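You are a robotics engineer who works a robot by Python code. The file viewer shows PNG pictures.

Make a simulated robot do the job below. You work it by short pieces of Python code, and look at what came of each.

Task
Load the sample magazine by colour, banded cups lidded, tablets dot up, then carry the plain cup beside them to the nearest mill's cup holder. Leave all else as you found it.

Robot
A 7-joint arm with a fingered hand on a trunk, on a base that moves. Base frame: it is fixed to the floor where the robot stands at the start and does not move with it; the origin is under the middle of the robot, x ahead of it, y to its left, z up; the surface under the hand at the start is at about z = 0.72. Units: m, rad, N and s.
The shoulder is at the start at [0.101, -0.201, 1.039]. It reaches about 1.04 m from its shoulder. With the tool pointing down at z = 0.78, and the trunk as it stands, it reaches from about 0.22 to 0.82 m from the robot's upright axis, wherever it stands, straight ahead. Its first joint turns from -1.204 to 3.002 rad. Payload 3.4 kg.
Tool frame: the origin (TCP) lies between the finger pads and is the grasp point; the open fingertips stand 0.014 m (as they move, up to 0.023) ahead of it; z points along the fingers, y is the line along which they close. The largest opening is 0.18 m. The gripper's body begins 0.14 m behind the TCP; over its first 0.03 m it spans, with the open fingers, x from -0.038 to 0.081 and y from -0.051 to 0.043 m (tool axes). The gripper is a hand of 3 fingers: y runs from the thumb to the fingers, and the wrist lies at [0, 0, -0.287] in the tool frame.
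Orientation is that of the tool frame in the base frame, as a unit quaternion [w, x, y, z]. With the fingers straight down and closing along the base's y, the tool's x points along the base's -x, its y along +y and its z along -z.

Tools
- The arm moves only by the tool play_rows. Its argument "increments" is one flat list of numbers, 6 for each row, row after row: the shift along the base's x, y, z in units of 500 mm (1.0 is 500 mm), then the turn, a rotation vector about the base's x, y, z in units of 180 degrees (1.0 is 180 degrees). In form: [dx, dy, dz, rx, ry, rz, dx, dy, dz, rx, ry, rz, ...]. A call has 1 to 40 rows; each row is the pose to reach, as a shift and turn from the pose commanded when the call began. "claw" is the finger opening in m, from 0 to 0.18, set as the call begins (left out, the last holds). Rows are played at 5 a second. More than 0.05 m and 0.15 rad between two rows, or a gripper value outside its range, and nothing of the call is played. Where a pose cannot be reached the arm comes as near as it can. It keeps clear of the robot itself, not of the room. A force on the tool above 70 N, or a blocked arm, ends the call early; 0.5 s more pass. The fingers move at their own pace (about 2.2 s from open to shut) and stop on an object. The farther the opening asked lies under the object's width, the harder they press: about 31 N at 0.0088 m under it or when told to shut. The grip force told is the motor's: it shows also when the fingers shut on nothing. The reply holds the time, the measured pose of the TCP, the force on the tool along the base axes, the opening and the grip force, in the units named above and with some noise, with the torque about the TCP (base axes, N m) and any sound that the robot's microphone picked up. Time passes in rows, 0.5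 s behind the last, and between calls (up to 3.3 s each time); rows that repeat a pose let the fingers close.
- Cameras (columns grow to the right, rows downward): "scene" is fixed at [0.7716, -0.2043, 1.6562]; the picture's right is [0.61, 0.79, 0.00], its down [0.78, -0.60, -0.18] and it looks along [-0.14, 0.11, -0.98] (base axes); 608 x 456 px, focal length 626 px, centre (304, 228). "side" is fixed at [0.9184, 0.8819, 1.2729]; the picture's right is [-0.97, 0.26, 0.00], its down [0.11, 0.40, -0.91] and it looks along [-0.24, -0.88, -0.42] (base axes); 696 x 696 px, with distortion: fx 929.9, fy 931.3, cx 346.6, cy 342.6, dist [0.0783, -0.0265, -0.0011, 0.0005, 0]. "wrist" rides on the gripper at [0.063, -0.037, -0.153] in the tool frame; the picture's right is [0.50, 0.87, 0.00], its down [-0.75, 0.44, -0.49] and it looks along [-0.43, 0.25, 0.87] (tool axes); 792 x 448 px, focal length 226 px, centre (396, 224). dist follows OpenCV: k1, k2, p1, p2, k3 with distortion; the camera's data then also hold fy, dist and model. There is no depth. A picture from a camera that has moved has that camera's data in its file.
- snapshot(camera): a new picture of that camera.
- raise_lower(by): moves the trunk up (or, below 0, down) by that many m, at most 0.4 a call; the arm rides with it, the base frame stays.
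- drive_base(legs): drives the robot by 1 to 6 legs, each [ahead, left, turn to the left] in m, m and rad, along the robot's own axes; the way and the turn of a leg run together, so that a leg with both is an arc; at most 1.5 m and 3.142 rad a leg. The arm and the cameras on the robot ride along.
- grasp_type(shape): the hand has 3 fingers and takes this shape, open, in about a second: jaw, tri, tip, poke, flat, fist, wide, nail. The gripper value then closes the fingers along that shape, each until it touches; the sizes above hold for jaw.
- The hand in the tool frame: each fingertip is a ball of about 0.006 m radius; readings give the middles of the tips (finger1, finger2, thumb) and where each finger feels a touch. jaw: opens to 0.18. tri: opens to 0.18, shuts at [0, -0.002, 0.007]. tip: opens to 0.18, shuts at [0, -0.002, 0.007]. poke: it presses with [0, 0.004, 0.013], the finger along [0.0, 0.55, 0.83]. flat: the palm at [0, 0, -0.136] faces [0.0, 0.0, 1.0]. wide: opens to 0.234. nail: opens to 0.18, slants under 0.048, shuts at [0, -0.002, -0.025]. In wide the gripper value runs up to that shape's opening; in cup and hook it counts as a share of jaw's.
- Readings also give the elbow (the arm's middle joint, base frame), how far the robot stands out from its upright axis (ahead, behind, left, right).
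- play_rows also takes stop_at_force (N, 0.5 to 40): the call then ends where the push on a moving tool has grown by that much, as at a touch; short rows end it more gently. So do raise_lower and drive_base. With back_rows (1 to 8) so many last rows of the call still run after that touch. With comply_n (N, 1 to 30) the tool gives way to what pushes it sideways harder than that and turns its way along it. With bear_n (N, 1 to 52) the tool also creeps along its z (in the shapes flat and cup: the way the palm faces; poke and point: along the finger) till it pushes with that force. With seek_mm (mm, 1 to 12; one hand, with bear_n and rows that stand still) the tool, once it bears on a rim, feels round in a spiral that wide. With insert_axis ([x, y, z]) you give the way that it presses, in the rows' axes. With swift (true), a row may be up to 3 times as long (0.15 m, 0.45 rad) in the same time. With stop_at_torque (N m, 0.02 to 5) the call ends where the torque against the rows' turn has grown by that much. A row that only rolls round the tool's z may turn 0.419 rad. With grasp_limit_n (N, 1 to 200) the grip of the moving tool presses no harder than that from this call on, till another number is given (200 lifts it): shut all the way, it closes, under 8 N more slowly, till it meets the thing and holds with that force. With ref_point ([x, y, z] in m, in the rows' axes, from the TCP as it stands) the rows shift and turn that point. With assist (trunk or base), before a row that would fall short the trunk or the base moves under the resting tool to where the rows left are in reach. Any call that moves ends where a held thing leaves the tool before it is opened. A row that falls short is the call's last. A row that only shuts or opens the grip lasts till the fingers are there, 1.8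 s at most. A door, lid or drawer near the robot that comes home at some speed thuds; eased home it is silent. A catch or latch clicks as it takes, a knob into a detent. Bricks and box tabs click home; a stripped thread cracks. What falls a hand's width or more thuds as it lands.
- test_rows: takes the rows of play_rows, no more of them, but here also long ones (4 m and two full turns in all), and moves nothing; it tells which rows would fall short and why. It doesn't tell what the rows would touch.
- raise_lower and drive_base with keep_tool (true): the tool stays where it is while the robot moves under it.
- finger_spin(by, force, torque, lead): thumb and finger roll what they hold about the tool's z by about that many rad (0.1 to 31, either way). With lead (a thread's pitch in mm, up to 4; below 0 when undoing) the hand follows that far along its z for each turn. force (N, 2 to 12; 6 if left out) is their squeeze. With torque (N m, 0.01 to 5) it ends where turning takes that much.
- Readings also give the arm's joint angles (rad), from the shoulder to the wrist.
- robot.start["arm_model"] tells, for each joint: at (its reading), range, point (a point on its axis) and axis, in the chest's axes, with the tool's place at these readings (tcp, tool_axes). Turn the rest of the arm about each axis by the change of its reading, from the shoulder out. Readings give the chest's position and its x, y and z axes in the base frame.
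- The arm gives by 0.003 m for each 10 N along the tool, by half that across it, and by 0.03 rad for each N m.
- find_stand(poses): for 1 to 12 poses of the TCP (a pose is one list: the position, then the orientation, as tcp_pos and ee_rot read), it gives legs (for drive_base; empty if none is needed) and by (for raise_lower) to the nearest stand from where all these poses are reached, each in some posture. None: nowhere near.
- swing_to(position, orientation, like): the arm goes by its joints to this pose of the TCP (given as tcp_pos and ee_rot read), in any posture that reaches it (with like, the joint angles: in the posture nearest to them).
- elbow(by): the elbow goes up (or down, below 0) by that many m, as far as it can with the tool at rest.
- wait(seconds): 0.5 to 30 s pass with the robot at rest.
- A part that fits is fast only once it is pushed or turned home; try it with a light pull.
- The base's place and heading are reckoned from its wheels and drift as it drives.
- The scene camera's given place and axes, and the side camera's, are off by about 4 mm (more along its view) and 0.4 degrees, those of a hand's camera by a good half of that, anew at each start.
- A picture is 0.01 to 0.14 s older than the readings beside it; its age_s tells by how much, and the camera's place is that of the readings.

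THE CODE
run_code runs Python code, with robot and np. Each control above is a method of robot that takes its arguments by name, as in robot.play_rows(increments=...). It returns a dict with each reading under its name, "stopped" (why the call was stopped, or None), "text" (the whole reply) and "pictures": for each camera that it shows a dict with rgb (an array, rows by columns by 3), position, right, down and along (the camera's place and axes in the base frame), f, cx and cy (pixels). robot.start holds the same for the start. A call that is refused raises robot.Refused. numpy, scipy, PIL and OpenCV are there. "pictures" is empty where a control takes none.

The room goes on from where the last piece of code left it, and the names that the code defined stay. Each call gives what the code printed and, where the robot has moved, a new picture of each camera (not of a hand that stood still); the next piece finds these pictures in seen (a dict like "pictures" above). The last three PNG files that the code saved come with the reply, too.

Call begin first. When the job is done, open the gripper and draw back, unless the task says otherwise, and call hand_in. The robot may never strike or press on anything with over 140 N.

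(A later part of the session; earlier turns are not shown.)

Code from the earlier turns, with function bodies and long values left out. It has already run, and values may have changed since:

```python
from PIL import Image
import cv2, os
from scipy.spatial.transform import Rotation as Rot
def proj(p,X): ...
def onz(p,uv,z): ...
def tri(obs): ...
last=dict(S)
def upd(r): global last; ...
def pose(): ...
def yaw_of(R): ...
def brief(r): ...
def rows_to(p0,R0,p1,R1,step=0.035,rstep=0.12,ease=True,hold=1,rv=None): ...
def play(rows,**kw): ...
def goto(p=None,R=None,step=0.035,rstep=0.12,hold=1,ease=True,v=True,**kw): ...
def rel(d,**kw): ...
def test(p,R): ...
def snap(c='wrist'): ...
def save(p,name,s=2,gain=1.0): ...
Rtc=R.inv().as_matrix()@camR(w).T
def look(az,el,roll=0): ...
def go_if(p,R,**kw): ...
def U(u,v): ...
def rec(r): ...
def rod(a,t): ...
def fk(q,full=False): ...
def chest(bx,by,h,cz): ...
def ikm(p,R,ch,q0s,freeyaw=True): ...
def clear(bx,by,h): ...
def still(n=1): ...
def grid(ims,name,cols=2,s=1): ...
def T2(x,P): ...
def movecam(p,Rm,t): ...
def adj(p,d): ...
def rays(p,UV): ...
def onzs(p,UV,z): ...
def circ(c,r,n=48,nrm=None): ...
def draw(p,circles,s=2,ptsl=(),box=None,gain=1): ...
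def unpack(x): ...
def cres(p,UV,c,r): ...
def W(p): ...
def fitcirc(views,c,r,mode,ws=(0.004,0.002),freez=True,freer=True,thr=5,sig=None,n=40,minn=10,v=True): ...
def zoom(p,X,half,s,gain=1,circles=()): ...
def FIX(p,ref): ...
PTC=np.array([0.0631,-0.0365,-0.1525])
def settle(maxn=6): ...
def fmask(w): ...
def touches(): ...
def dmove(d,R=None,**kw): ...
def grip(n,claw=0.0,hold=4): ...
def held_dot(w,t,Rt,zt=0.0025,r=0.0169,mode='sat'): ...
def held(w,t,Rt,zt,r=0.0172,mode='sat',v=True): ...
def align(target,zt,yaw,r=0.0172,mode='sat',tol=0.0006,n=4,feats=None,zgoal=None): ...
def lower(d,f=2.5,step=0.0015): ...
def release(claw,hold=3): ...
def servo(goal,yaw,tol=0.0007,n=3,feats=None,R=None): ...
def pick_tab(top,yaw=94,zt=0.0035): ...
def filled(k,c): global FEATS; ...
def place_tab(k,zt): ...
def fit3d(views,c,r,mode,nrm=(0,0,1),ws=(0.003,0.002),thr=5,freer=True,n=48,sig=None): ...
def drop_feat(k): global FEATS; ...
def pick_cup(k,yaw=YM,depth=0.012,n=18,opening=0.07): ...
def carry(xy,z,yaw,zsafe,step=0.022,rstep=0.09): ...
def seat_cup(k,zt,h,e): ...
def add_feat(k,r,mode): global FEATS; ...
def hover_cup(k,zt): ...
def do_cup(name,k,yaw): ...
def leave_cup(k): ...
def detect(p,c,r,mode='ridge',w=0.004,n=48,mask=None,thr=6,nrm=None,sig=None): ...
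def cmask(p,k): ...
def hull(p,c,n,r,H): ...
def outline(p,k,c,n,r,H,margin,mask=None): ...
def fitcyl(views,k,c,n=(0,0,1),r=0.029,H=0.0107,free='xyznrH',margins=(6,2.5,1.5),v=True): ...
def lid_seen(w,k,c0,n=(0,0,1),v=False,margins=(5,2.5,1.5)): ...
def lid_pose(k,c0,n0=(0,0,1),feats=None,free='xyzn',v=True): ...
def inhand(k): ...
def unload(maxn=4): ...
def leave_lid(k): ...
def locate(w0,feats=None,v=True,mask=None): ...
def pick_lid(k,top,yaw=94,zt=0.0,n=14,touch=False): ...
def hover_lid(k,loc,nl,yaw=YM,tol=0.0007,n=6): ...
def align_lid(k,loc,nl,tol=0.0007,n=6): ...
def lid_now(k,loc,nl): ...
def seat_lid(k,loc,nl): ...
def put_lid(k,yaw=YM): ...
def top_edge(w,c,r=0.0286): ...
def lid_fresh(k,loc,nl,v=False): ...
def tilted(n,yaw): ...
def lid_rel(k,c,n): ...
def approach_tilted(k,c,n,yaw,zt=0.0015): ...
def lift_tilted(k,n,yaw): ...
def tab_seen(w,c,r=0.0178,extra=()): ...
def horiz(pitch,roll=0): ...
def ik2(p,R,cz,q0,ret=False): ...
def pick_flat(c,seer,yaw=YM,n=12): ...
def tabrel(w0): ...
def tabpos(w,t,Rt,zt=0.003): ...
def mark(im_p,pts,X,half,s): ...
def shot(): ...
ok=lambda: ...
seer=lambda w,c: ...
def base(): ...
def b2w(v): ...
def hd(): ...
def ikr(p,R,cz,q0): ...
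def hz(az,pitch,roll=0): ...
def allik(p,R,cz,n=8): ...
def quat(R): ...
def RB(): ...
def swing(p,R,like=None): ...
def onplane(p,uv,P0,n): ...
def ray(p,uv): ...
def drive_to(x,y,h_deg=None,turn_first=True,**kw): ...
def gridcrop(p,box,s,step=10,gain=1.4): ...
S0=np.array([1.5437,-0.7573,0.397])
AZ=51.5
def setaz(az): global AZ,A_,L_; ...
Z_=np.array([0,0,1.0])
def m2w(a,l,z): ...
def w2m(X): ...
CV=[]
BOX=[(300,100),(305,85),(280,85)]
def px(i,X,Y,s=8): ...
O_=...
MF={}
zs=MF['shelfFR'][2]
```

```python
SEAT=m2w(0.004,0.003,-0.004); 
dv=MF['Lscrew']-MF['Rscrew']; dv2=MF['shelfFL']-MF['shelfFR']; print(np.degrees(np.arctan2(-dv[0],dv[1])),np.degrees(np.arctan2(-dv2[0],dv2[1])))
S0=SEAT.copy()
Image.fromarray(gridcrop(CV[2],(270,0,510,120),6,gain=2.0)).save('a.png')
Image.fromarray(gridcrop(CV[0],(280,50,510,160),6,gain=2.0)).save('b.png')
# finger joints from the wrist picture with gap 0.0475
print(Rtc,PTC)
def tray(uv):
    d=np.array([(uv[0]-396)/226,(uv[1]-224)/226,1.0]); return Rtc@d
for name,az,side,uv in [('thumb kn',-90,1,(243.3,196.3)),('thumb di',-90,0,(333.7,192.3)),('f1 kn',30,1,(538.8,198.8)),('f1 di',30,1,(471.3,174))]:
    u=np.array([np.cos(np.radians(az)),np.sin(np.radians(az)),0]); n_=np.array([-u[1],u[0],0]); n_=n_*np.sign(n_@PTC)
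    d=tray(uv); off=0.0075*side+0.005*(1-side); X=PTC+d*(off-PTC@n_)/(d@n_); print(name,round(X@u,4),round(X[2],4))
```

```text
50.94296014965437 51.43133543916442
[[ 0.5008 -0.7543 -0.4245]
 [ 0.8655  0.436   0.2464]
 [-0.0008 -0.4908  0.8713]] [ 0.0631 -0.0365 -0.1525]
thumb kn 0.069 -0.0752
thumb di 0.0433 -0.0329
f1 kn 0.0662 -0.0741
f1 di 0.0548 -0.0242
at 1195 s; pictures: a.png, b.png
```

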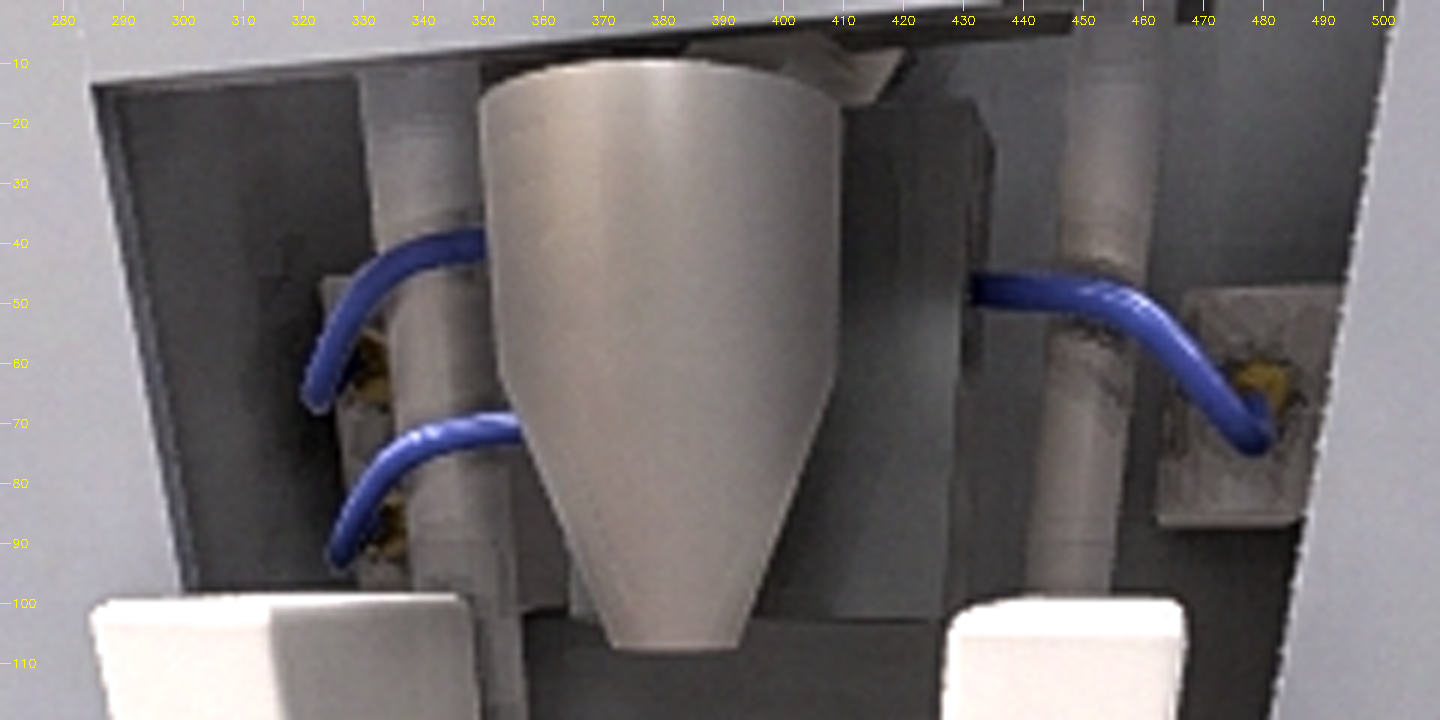

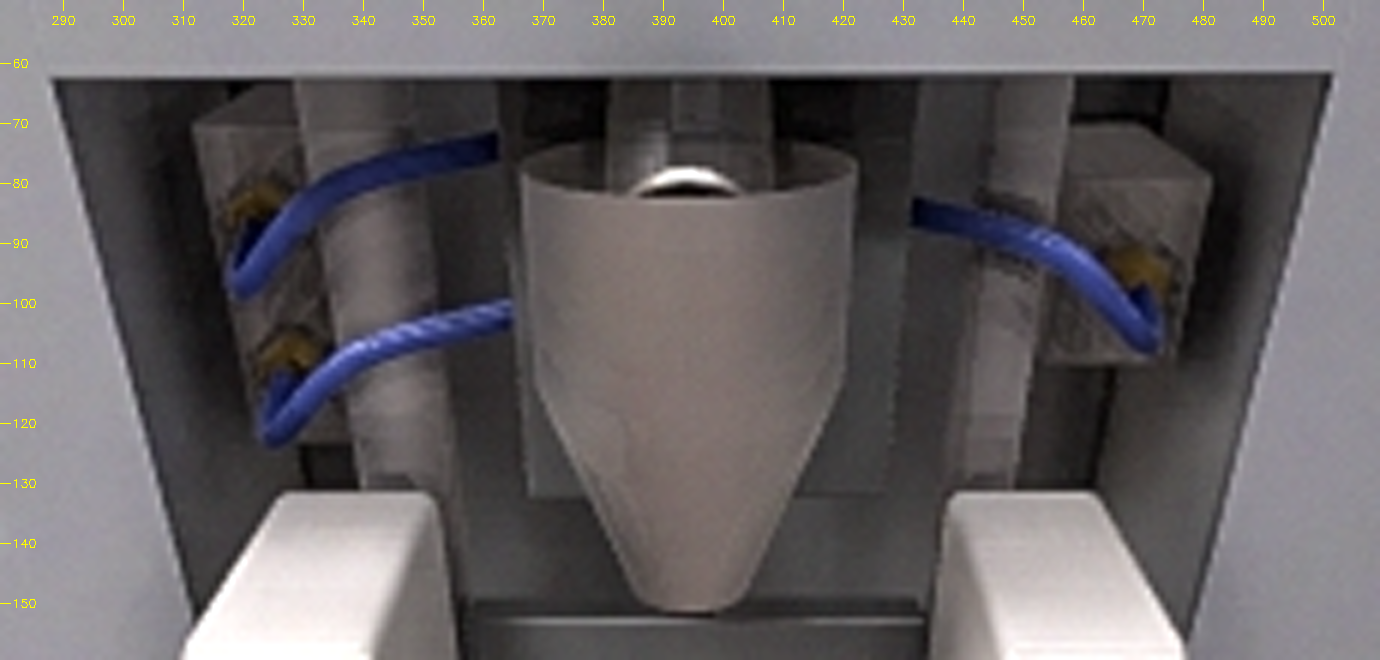

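```python
c2=CV[2]; dcam=c2['position']-S0; dcam[2]=0; dcam/=np.linalg.norm(dcam)
for nm,uvs in [('top',[(349,16),(409.5,17.5)]),('shoulder',[(352.5,61),(408.5,62)]),('mouth',[(371.3,107),(392.5,107.3)])]:
    a,b=[onplane(c2,uv,S0,dcam) for uv in uvs]; print(nm,np.round(np.linalg.norm(a-b)/2,4),w2m((a+b)/2))
X,e_=tri([(CV[0],(288,62.3)),(CV[2],(284.7,13.7))]); print('TL',w2m(X),e_); MF['TL']=X
print('TR',w2m(onplane(CV[0],(501.5,61.6),X,A_)))
X,e_=tri([(CV[0],(319.5,98)),(CV[2],(322.5,66.5))]); print('hose',w2m(X),e_)
X,e_=tri([(CV[0],(471.5,107)),(CV[2],(479,73.5))]); print('hoseR',w2m(X),e_)
cs=[(m2w(0,0,0),0.0265),(m2w(0,0,0.006),0.0315),(m2w(0,0,0),0.034)]
grid([zoom(c,S0,36,10,gain=2.0,circles=cs) for c in CV]+[zoom(CV[0],S0,36,10,gain=2.0)],'a.png')
```

```text
top 0.0302 [ 0.0001 -0.0003  0.1846]
shoulder 0.0302 [ 0.0001 -0.0004  0.1481]
mouth 0.0125 [ 0.0002 -0.0005  0.1041]
TL [0.0091 0.1135 0.1954] [array([-0.1,  0.2]), array([ 0.2, -0.2])]
TR [ 0.0091 -0.1151  0.1955]
hose [0.0559 0.1019 0.1503] [array([-0. ,  0.1]), array([ 0.1, -0.1])]
hoseR [ 0.0536 -0.1065  0.1392] [array([0., 0.]), array([ 0., -0.])]
at 1195 s; pictures: a.png
```

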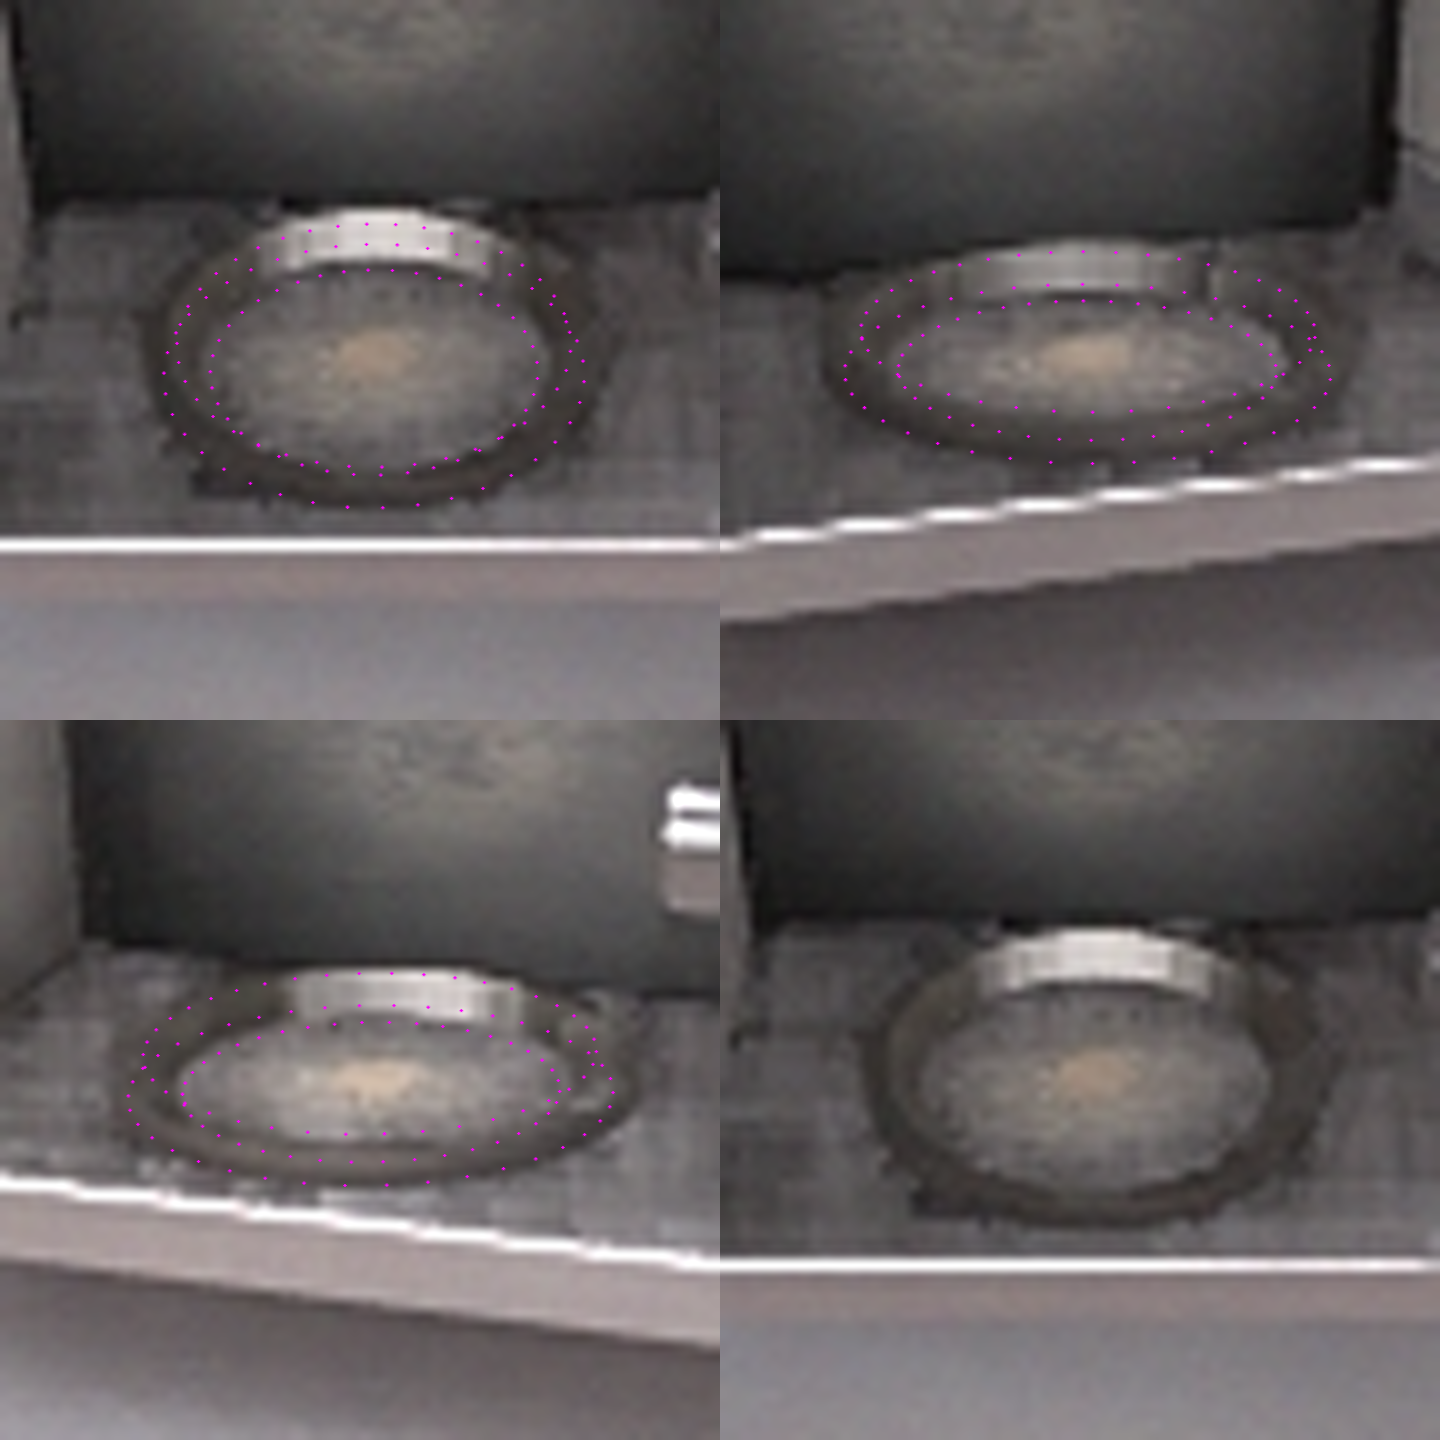

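```python
r=go_if(m2w(-0.22,0,0.12),look(AZ,-45,0),step=0.025); settle()
ims=[]; SH={}
for sh in ('jaw','tri','wide','nail','tip'):
    r=upd(robot.grasp_type(shape=sh)); release(0.05,4); w=snap(); SH[sh]=(w,last['fingertips']); print(sh,last['fingertips'])
    ims.append(np.clip(w['rgb'][130:400,200:600]*1.3,0,255).astype(np.uint8))
grid(ims,'a.png',s=1.8)
```

```text
t=1197.8 stopped=None tcp_pos=[1.4073, -0.9246, 0.5129] force=[-0.6, 0.1, -0.2] finger_gap=0.1801 gripper_force=0.0 zdir=[ 0.594  0.759 -0.269] yaw=166.6
t=1202.5 stopped=None tcp_pos=[1.4067, -0.9242, 0.5125] force=[0.6, -0.2, -0.2] mean force=[-0.06, -0.12, 0.07] finger_gap=0.0504 gripper_force=0.1 zdir=[ 0.594  0.759 -0.269] yaw=166.6
jaw [[0.0273, 0.015, 0.0089], [-0.0265, 0.0156, 0.0067], [-0.0002, -0.0318, 0.0072]]
t=1206.2 stopped=None tcp_pos=[1.4067, -0.9243, 0.5125] force=[0.3, 0.3, 0.6] mean force=[-0.08, -0.03, -0.07] finger_gap=0.0497 gripper_force=0.0 zdir=[ 0.594  0.759 -0.269] yaw=166.6
tri [[0.027, 0.0166, 0.0077], [-0.0267, 0.0159, 0.008], [0.0001, -0.031, 0.0074]]
t=1210.5 stopped=None tcp_pos=[1.4067, -0.9243, 0.5125] force=[-1.0, -0.3, -0.4] mean force=[0.16, -0.11, 0.09] finger_gap=0.0501 gripper_force=0.1 zdir=[ 0.594  0.759 -0.269] yaw=166.6
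wide [[0.0271, 0.0153, 0.007], [-0.0269, 0.0151, 0.0067], [-0.0006, -0.0307, 0.0072]]
t=1214.4 stopped=None tcp_pos=[1.4067, -0.9243, 0.5125] force=[-0.8, -0.2, 0.8] mean force=[0.02, -0.1, 0.02] finger_gap=0.05 gripper_force=0.1 zdir=[ 0.594  0.759 -0.269] yaw=166.6
nail [[0.0269, 0.0155, -0.022], [-0.0276, 0.016, -0.0218], [-0.0005, -0.0315, -0.0214]]
t=1218.1 stopped=None tcp_pos=[1.4067, -0.9243, 0.5125] force=[0.7, -0.3, 0.9] mean force=[0.07, -0.11, -0.01] finger_gap=0.0495 gripper_force=0.1 zdir=[ 0.594  0.759 -0.269] yaw=166.6
tip [[0.0266, 0.0159, 0.0065], [-0.027, 0.0163, 0.0067], [0.0006, -0.0312, 0.0085]]
at 1218 s; pictures: scene, wrist, side, a.png
```

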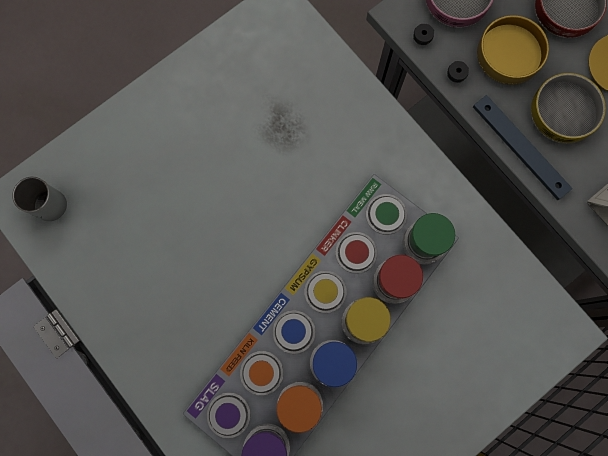

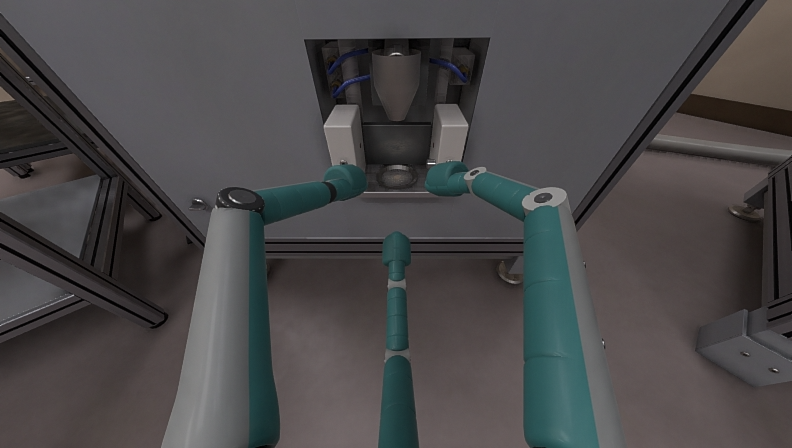

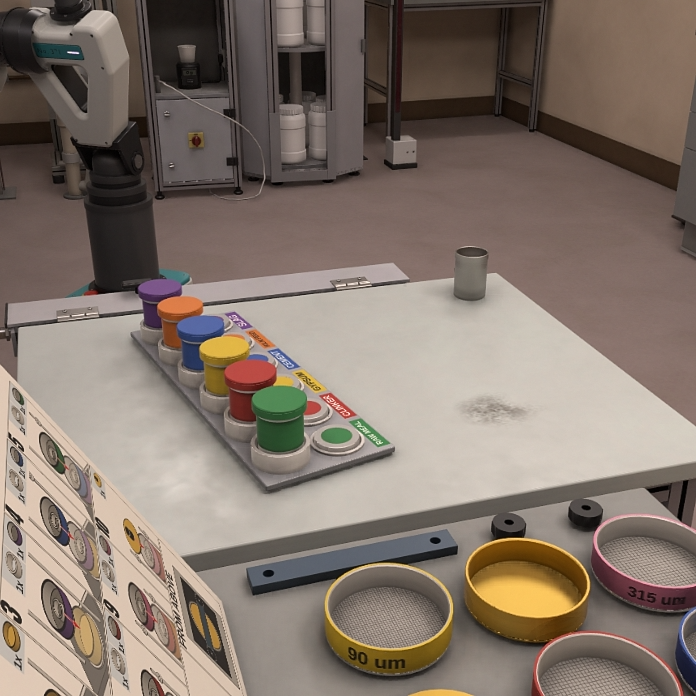

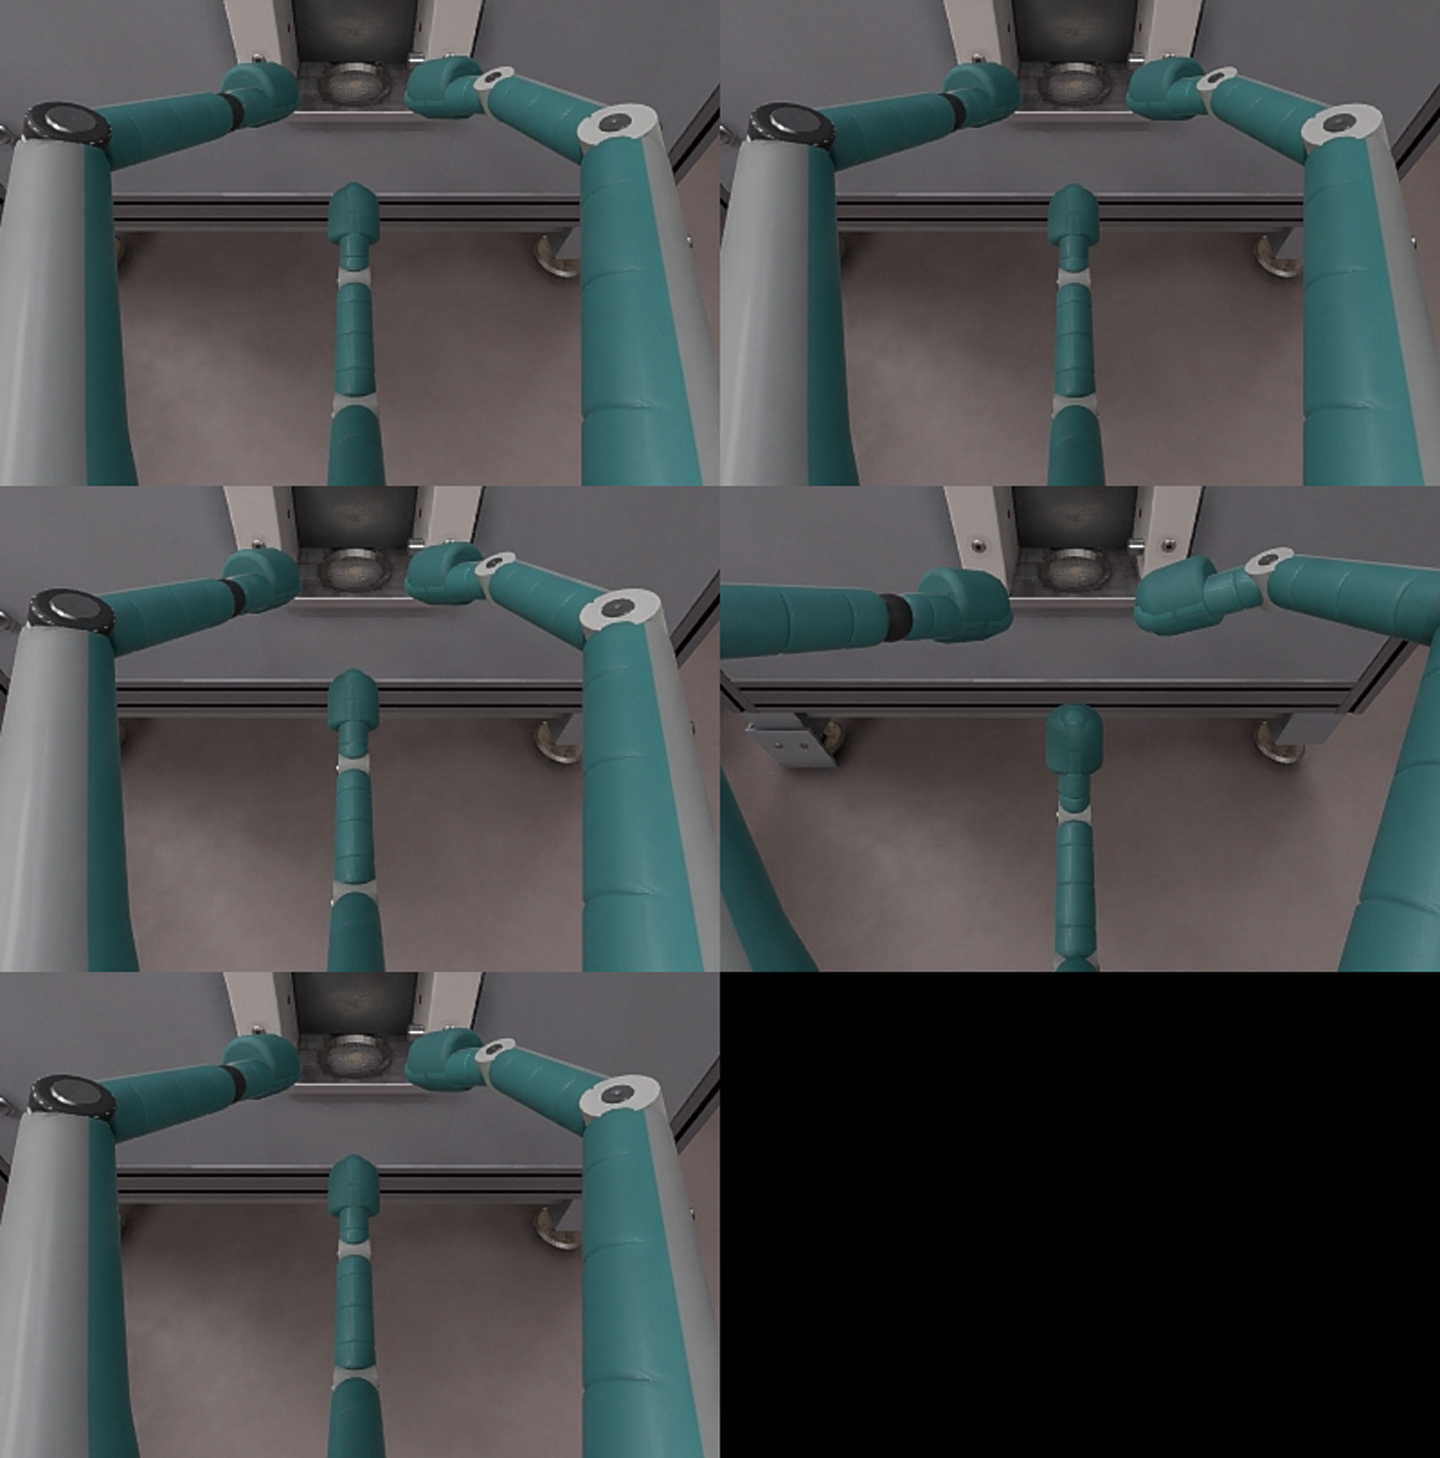

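```python
w=SH['tip'][0]
Image.fromarray(gridcrop(w,(320,140,590,380),5,gain=1.4)).save('a.png')
u=np.array([np.cos(np.radians(30)),np.sin(np.radians(30)),0]); n_=np.array([u[1],-u[0],0])
u2=np.array([np.cos(np.radians(150)),np.sin(np.radians(150)),0])
for nm,uv,v2 in [('di',(474.3,173.3),283.5),('kn',(542.8,198.3),354)]:
    for off in (0.006,0.007,0.008,0.009,0.010):
        d=tray(uv); X=PTC+d*(off-PTC@n_)/(d@n_); rad=X@u
        c=Rtc.T@(u2*rad+[0,0,X[2]]-PTC); print(nm,off,round(rad,4),round(X[2],4),'f2 row',round(224+226*c[1]/c[2],1),v2)
for cz,z in ((1.0,0.46),(1.33,0.79)):
  for x,y in ((0.6,-0.2),(0.7,-0.2)):
    for o in allik([x,y,z],hz(0,65,0),cz,10)[:3]: print(cz,x,o[0],np.round(o[1],2),'el',np.round(o[2][3],2))
```

```text
di 0.006 0.0568 -0.0218 f2 row 286.2 283.5
di 0.007 0.0565 -0.0241 f2 row 288.1 283.5
di 0.008 0.0561 -0.0264 f2 row 289.9 283.5
di 0.009 0.0558 -0.0287 f2 row 291.8 283.5
di 0.01 0.0554 -0.031 f2 row 293.8 283.5
kn 0.006 0.0681 -0.0727 f2 row 360.3 354
kn 0.007 0.0675 -0.0741 f2 row 362.1 354
kn 0.008 0.067 -0.0755 f2 row 364.0 354
kn 0.009 0.0664 -0.0769 f2 row 365.9 354
kn 0.01 0.0658 -0.0783 f2 row 367.8 354
1.0 0.6 0.42 [ 0.75  0.86 -1.09  2.09  0.33 -1.29  1.16] el [ 0.24 -0.47  0.75]
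1.0 0.7 0.68 [ 1.21  0.82 -1.47  1.84  0.55 -1.11  1.23] el [ 0.34 -0.46  0.81]
1.0 0.7 0.02 [-1.13  2.54  0.52  1.83  0.52 -0.63  1.98] el [ 0.45 -0.4   0.99]
1.33 0.6 0.7 [ 0.83  0.81 -1.44  1.82  0.54 -1.11  1.21] el [ 0.23 -0.46  1.14]
1.33 0.6 0.63 [ 1.26  0.78 -1.78  1.56 -2.23  0.88 -2.06] el [ 0.3  -0.45  1.23]
1.33 0.7 0.99 [ 0.97  0.64 -1.46  1.47  0.71 -1.01  1.04] el [ 0.29 -0.4   1.15]
1.33 0.7 0.64 [ 1.28  0.61 -1.78  1.15 -1.98  0.78 -2.36] el [ 0.34 -0.4   1.23]
at 1218 s; pictures: a.png
```

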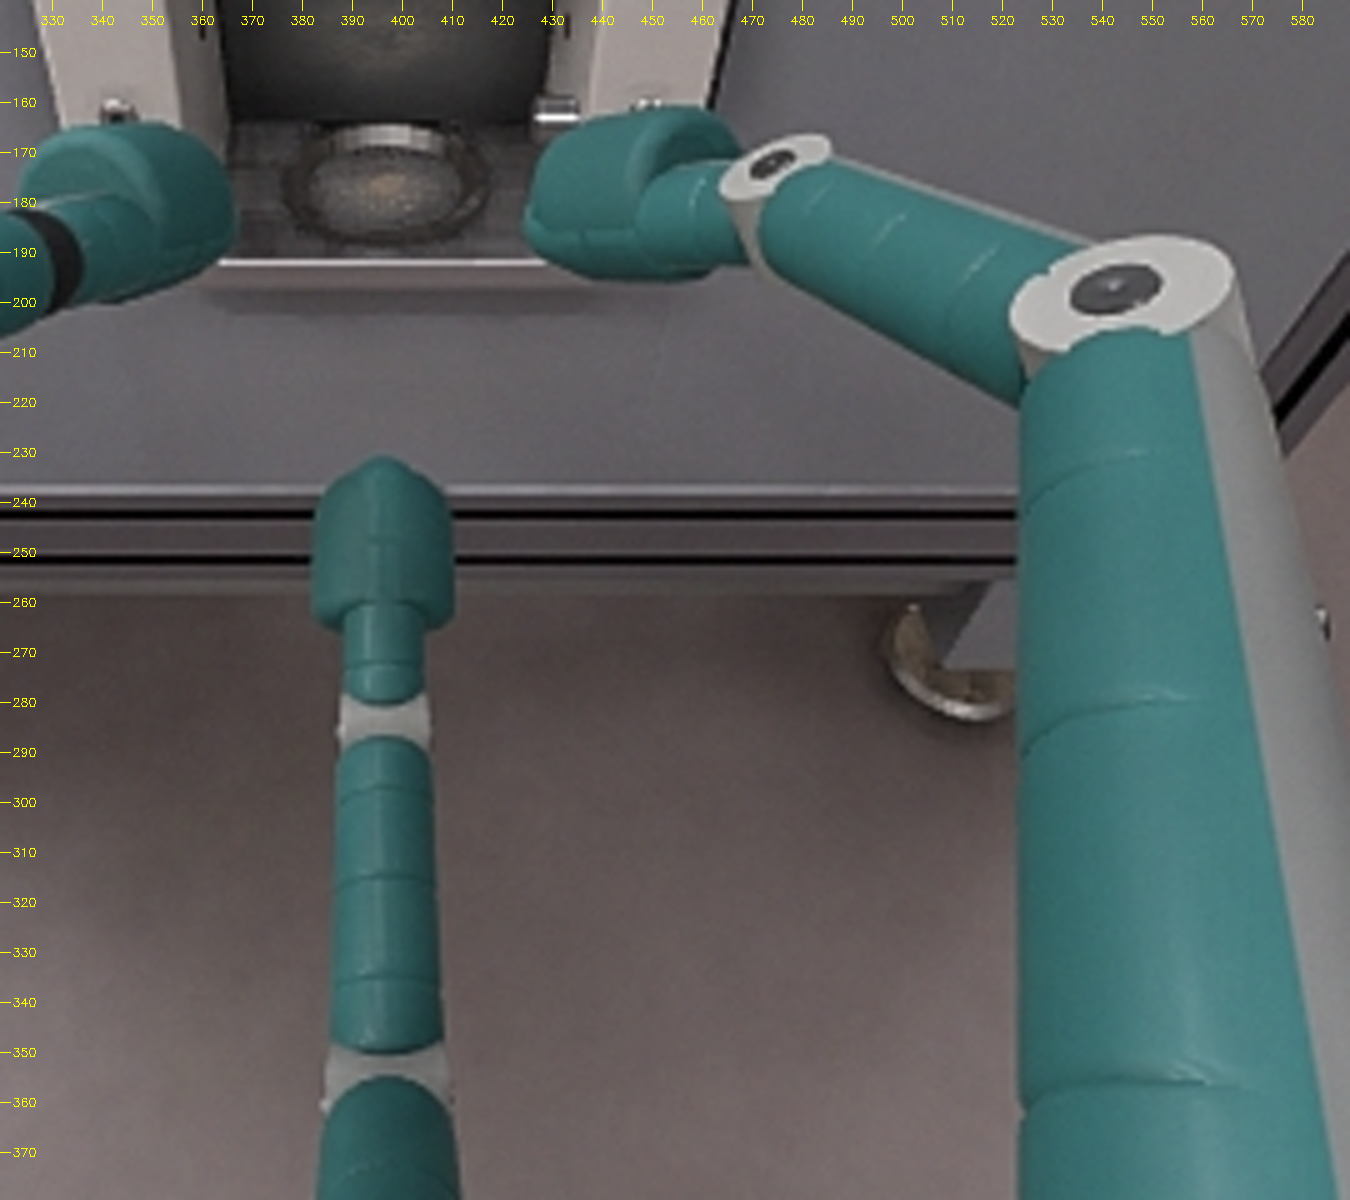

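```python
TH=66
m,q,P_=ikr([0.60,-0.2,0.48],hz(0,TH,0),1.01,np.array([0.9,0.85,-1.25,2.0,0.45,-1.2,1.2])); print(m,np.round(q,2))
r=go_if(b2w([0.66,-0.2,0.52]),None,step=0.025) if False else None
p,R=pose(); r=goto(p-A_*0.10,None,step=0.025)
r=swing(b2w([0.60,-0.2,0.48]),RB()*hz(0,TH,0),q)
b=m2w(-0.76,0.19,0); r=drive_to(b[0],b[1],AZ); settle()
p,R=pose(); print(w2m(p))
w=W(snap()); save(w,'a.png')
```

```text
0.41 [ 0.88  0.91 -1.24  2.1   0.4  -1.27  1.23]
t=1219.9 stopped=None tcp_pos=[1.3462, -1.0025, 0.5121] force=[-0.1, -0.8, -0.5] finger_gap=0.0495 gripper_force=0.1 zdir=[ 0.594  0.759 -0.269] yaw=166.6
t=1224.4 stopped=None tcp_pos=[1.3164, -1.0677, 0.4804] force=[0.3, -0.7, -0.1] finger_gap=0.0497 gripper_force=0.0 zdir=[ 0.251  0.318 -0.914] yaw=321.2
[0.836, 0.901, -1.176, 2.131, 0.387, -1.312, 1.21] [0.628, 0.282, 0.261, 0.565]
t=1226.4 stopped=None tcp_pos=[1.4497, -0.8899, 0.4791] force=[-0.3, 0.8, -0.5] finger_gap=0.0497 gripper_force=0.0 zdir=[ 0.25   0.316 -0.915] yaw=321.2
[0.9218, -1.234, 0.9] [0.628, 0.282, 0.263, 0.566]
[-0.1665 -0.0117  0.0866]
at 1227 s; pictures: scene, wrist, side, a.png
```

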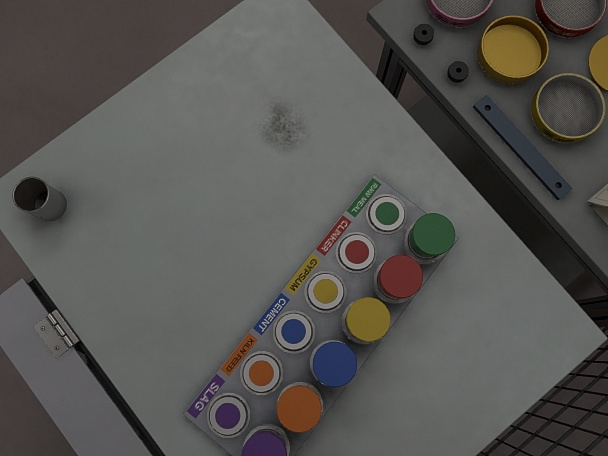

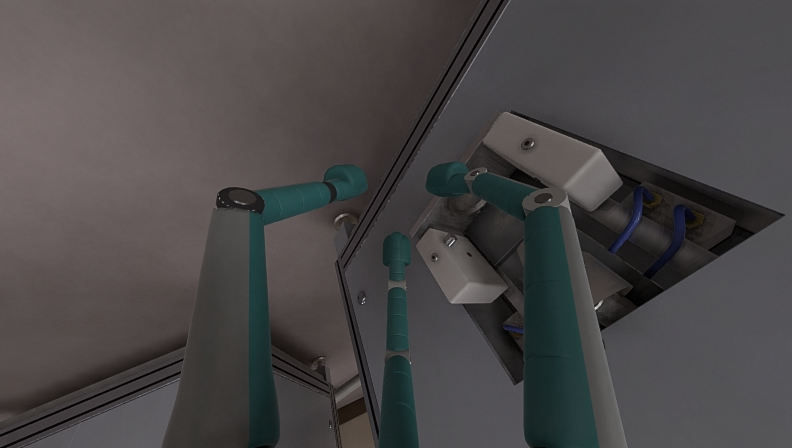

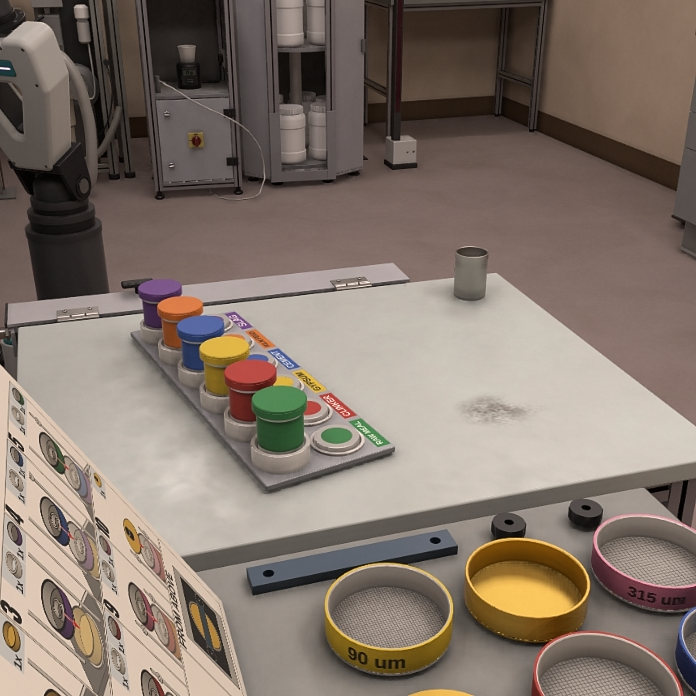

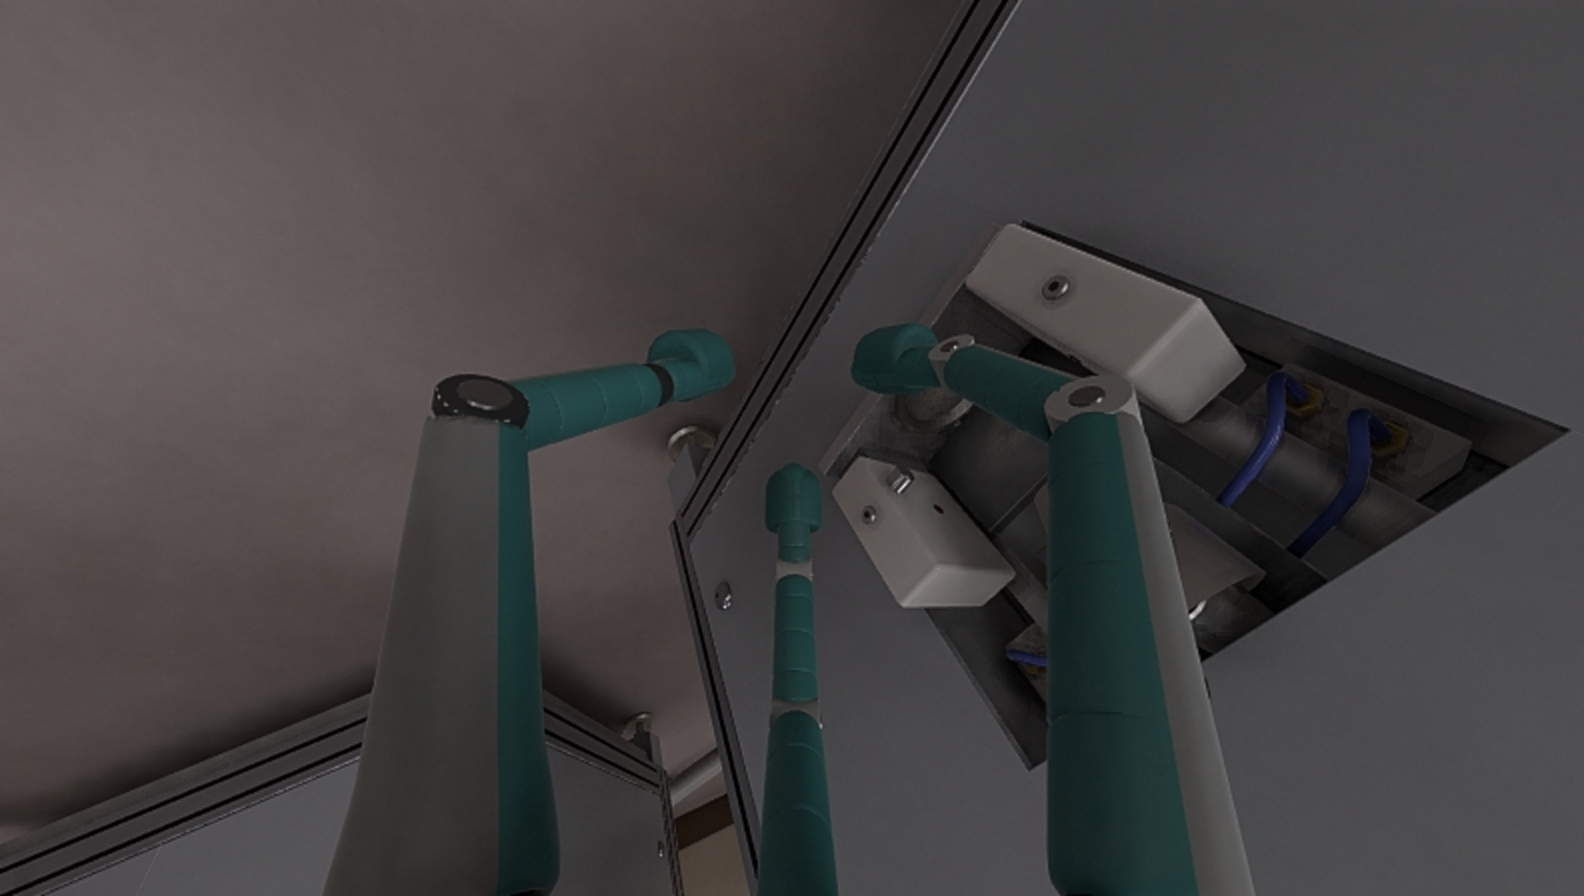

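```python
from scipy.ndimage import map_coordinates, gaussian_filter
def cam2m(p):
    M=np.array([A_,L_,Z_]); q=dict(p); q['position']=M@(np.array(p['position'])-S0)
    for k in ('right','down','along'): q[k]=M@np.array(p[k])
    return q
DIM=dict(inL=0.060,inR=-0.060,outL=0.097,outR=-0.097,front=-0.045,back=0.03,top=0.111,botL=0.001,botR=0.0125,rho=0.003,pA=0.009,pL=0.114,pR=-0.114,pT=0.1954,pB=-0.02)
def edges(D):
    E=[]; rho=D['rho']; I=np.eye(3)
    for lo,hi in (([D['front'],D['inL'],D['botL']],[D['back'],D['outL'],D['top']]),([D['front'],D['outR'],D['botR']],[D['back'],D['inR'],D['top']])):
        lo=np.array(lo);hi=np.array(hi)
        for ax in range(3):
            i,j=[k for k in range(3) if k!=ax]
            for si in (-1,1):
                for sj in (-1,1):
                    a=np.zeros(3); a[i]=(hi[i]-rho) if si>0 else (lo[i]+rho); a[j]=(hi[j]-rho) if sj>0 else (lo[j]+rho)
                    b=a.copy(); a[ax]=lo[ax]+0.005; b[ax]=hi[ax]-0.005
                    E.append((a,b,rho,I[i]*si,I[j]*sj))
    E.append((np.array([D['pA'],D['pL']-0.004,D['pT']]),np.array([D['pA'],D['pR']+0.004,D['pT']]),0,-Z_,None))
    E.append((np.array([D['pA'],D['pL'],0.12]),np.array([D['pA'],D['pL'],D['pT']-0.004]),0,-I[1],None))
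    E.append((np.array([D['pA'],D['pR'],0.12]),np.array([D['pA'],D['pR'],D['pT']-0.004]),0,I[1],None))
    return E
def sil(e,ts,C):
    a,b,rho,n1,n2=e; P=a+np.outer(ts,b-a); ax=(b-a)/np.linalg.norm(b-a)
    n=np.cross(ax,a-C); n/=np.linalg.norm(n); n*=np.sign(n@(n1+(n2 if n2 is not None else 0)))
    return P+rho*n,n
def issil(e,C):
    a,b,rho,n1,n2=e
    if n2 is None: return True
    v=(a+b)/2-C; v/=np.linalg.norm(v)
    return (v@n1)*(v@n2)<0
def measure(p,D,mask,win):
    g=gaussian_filter(p['rgb'].astype(float).mean(2),0.5); C=p['position']; out=[]
    for k,e in enumerate(edges(D)):
        if not issil(e,C): continue
        ts=np.linspace(0,1,max(4,int(np.linalg.norm(e[1]-e[0])/0.005)))
        P,n=sil(e,ts,C); ok=((P-C)@p['along'])>0.03
        uv=proj(p,P); t=proj(p,P+(e[1]-e[0])*0.01)-uv; t/=np.linalg.norm(t,axis=1)[:,None]; nn=np.c_[-t[:,1],t[:,0]]
        nn*=np.sign(((proj(p,P+n*0.001)-uv)*nn).sum(1))[:,None]
        s=np.arange(-win-1,win+1.01,0.25)
        for i in range(len(ts)):
            if not ok[i]: continue
            pts=uv[i]+np.outer(s,nn[i])
            if pts.min()<2 or pts[:,0].max()>789 or pts[:,1].max()>445: continue
            if mask is not None and mask[np.round(pts[:,1]).astype(int),np.round(pts[:,0]).astype(int)].any(): continue
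            pr=sum(map_coordinates(g,[pts[:,1]+dd*t[i,1],pts[:,0]+dd*t[i,0]],order=1) for dd in (-1,0,1))/3
            gr=-(pr[4:]-pr[:-4]); j=int(np.argmax(gr))
            if gr[j]<6 or j<2 or j>len(gr)-3: continue
            wv=np.clip(gr[j-2:j+3]-0.5*gr[j],0,None); so=(s[2:-2][j-2:j+3]*wv).sum()/wv.sum()
            out.append((k,ts[i],uv[i]+so*nn[i],nn[i]))
    return out
def resid(p,D,ms):
    E=edges(D); return np.array([(proj(p,sil(E[k],[t],p['position'])[0])[0]-uv)@nn for k,t,uv,nn in ms])
def move_cam(p,x):
    q=dict(p); R=Rot.from_rotvec(x[3:6]); q['position']=p['position']+x[:3]
    for k in ('right','down','along'): q[k]=R.apply(p[k])
    return q
def overlay(p,D,ms=(),s=2,box=(0,0,792,448),gain=1.6,extra=()):
    x0,y0,x1,y1=box; im=cv2.resize(np.clip(p['rgb'][y0:y1,x0:x1]*gain,0,255).astype(np.uint8),None,fx=s,fy=s,interpolation=cv2.INTER_CUBIC).copy()
    def dot(uv,c):
        if np.isfinite(uv).all() and np.abs(uv).max()<5000: cv2.circle(im,(int((uv[0]-x0+.5)*s),int((uv[1]-y0+.5)*s)),1,c,-1)
    for e in edges(D):
        if issil(e,p['position']):
            for uv in proj(p,sil(e,np.linspace(0,1,14),p['position'])[0]): dot(uv,(255,0,255))
    for m in ms: dot(m[2],(0,255,0))
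    for X in extra:
        for uv in proj(p,X): dot(uv,(255,255,0))
    return im
CM=[cam2m(c) for c in CV]
print([np.round(w2m(onplane(CV[0],px(0,x,256),m2w(0,0,0.111),Z_)),4) for x in (300,1200)])
wm=cam2m(w)
Image.fromarray(overlay(CM[2],DIM,s=5,box=(270,0,510,230))).save('a.png'); Image.fromarray(overlay(wm,DIM,s=3,box=(380,90,792,400))).save('b.png')
```

```text
[array([0.0409, 0.0821, 0.111 ]), array([ 0.0397, -0.0781,  0.111 ])]
at 1227 s; pictures: a.png, b.png
```

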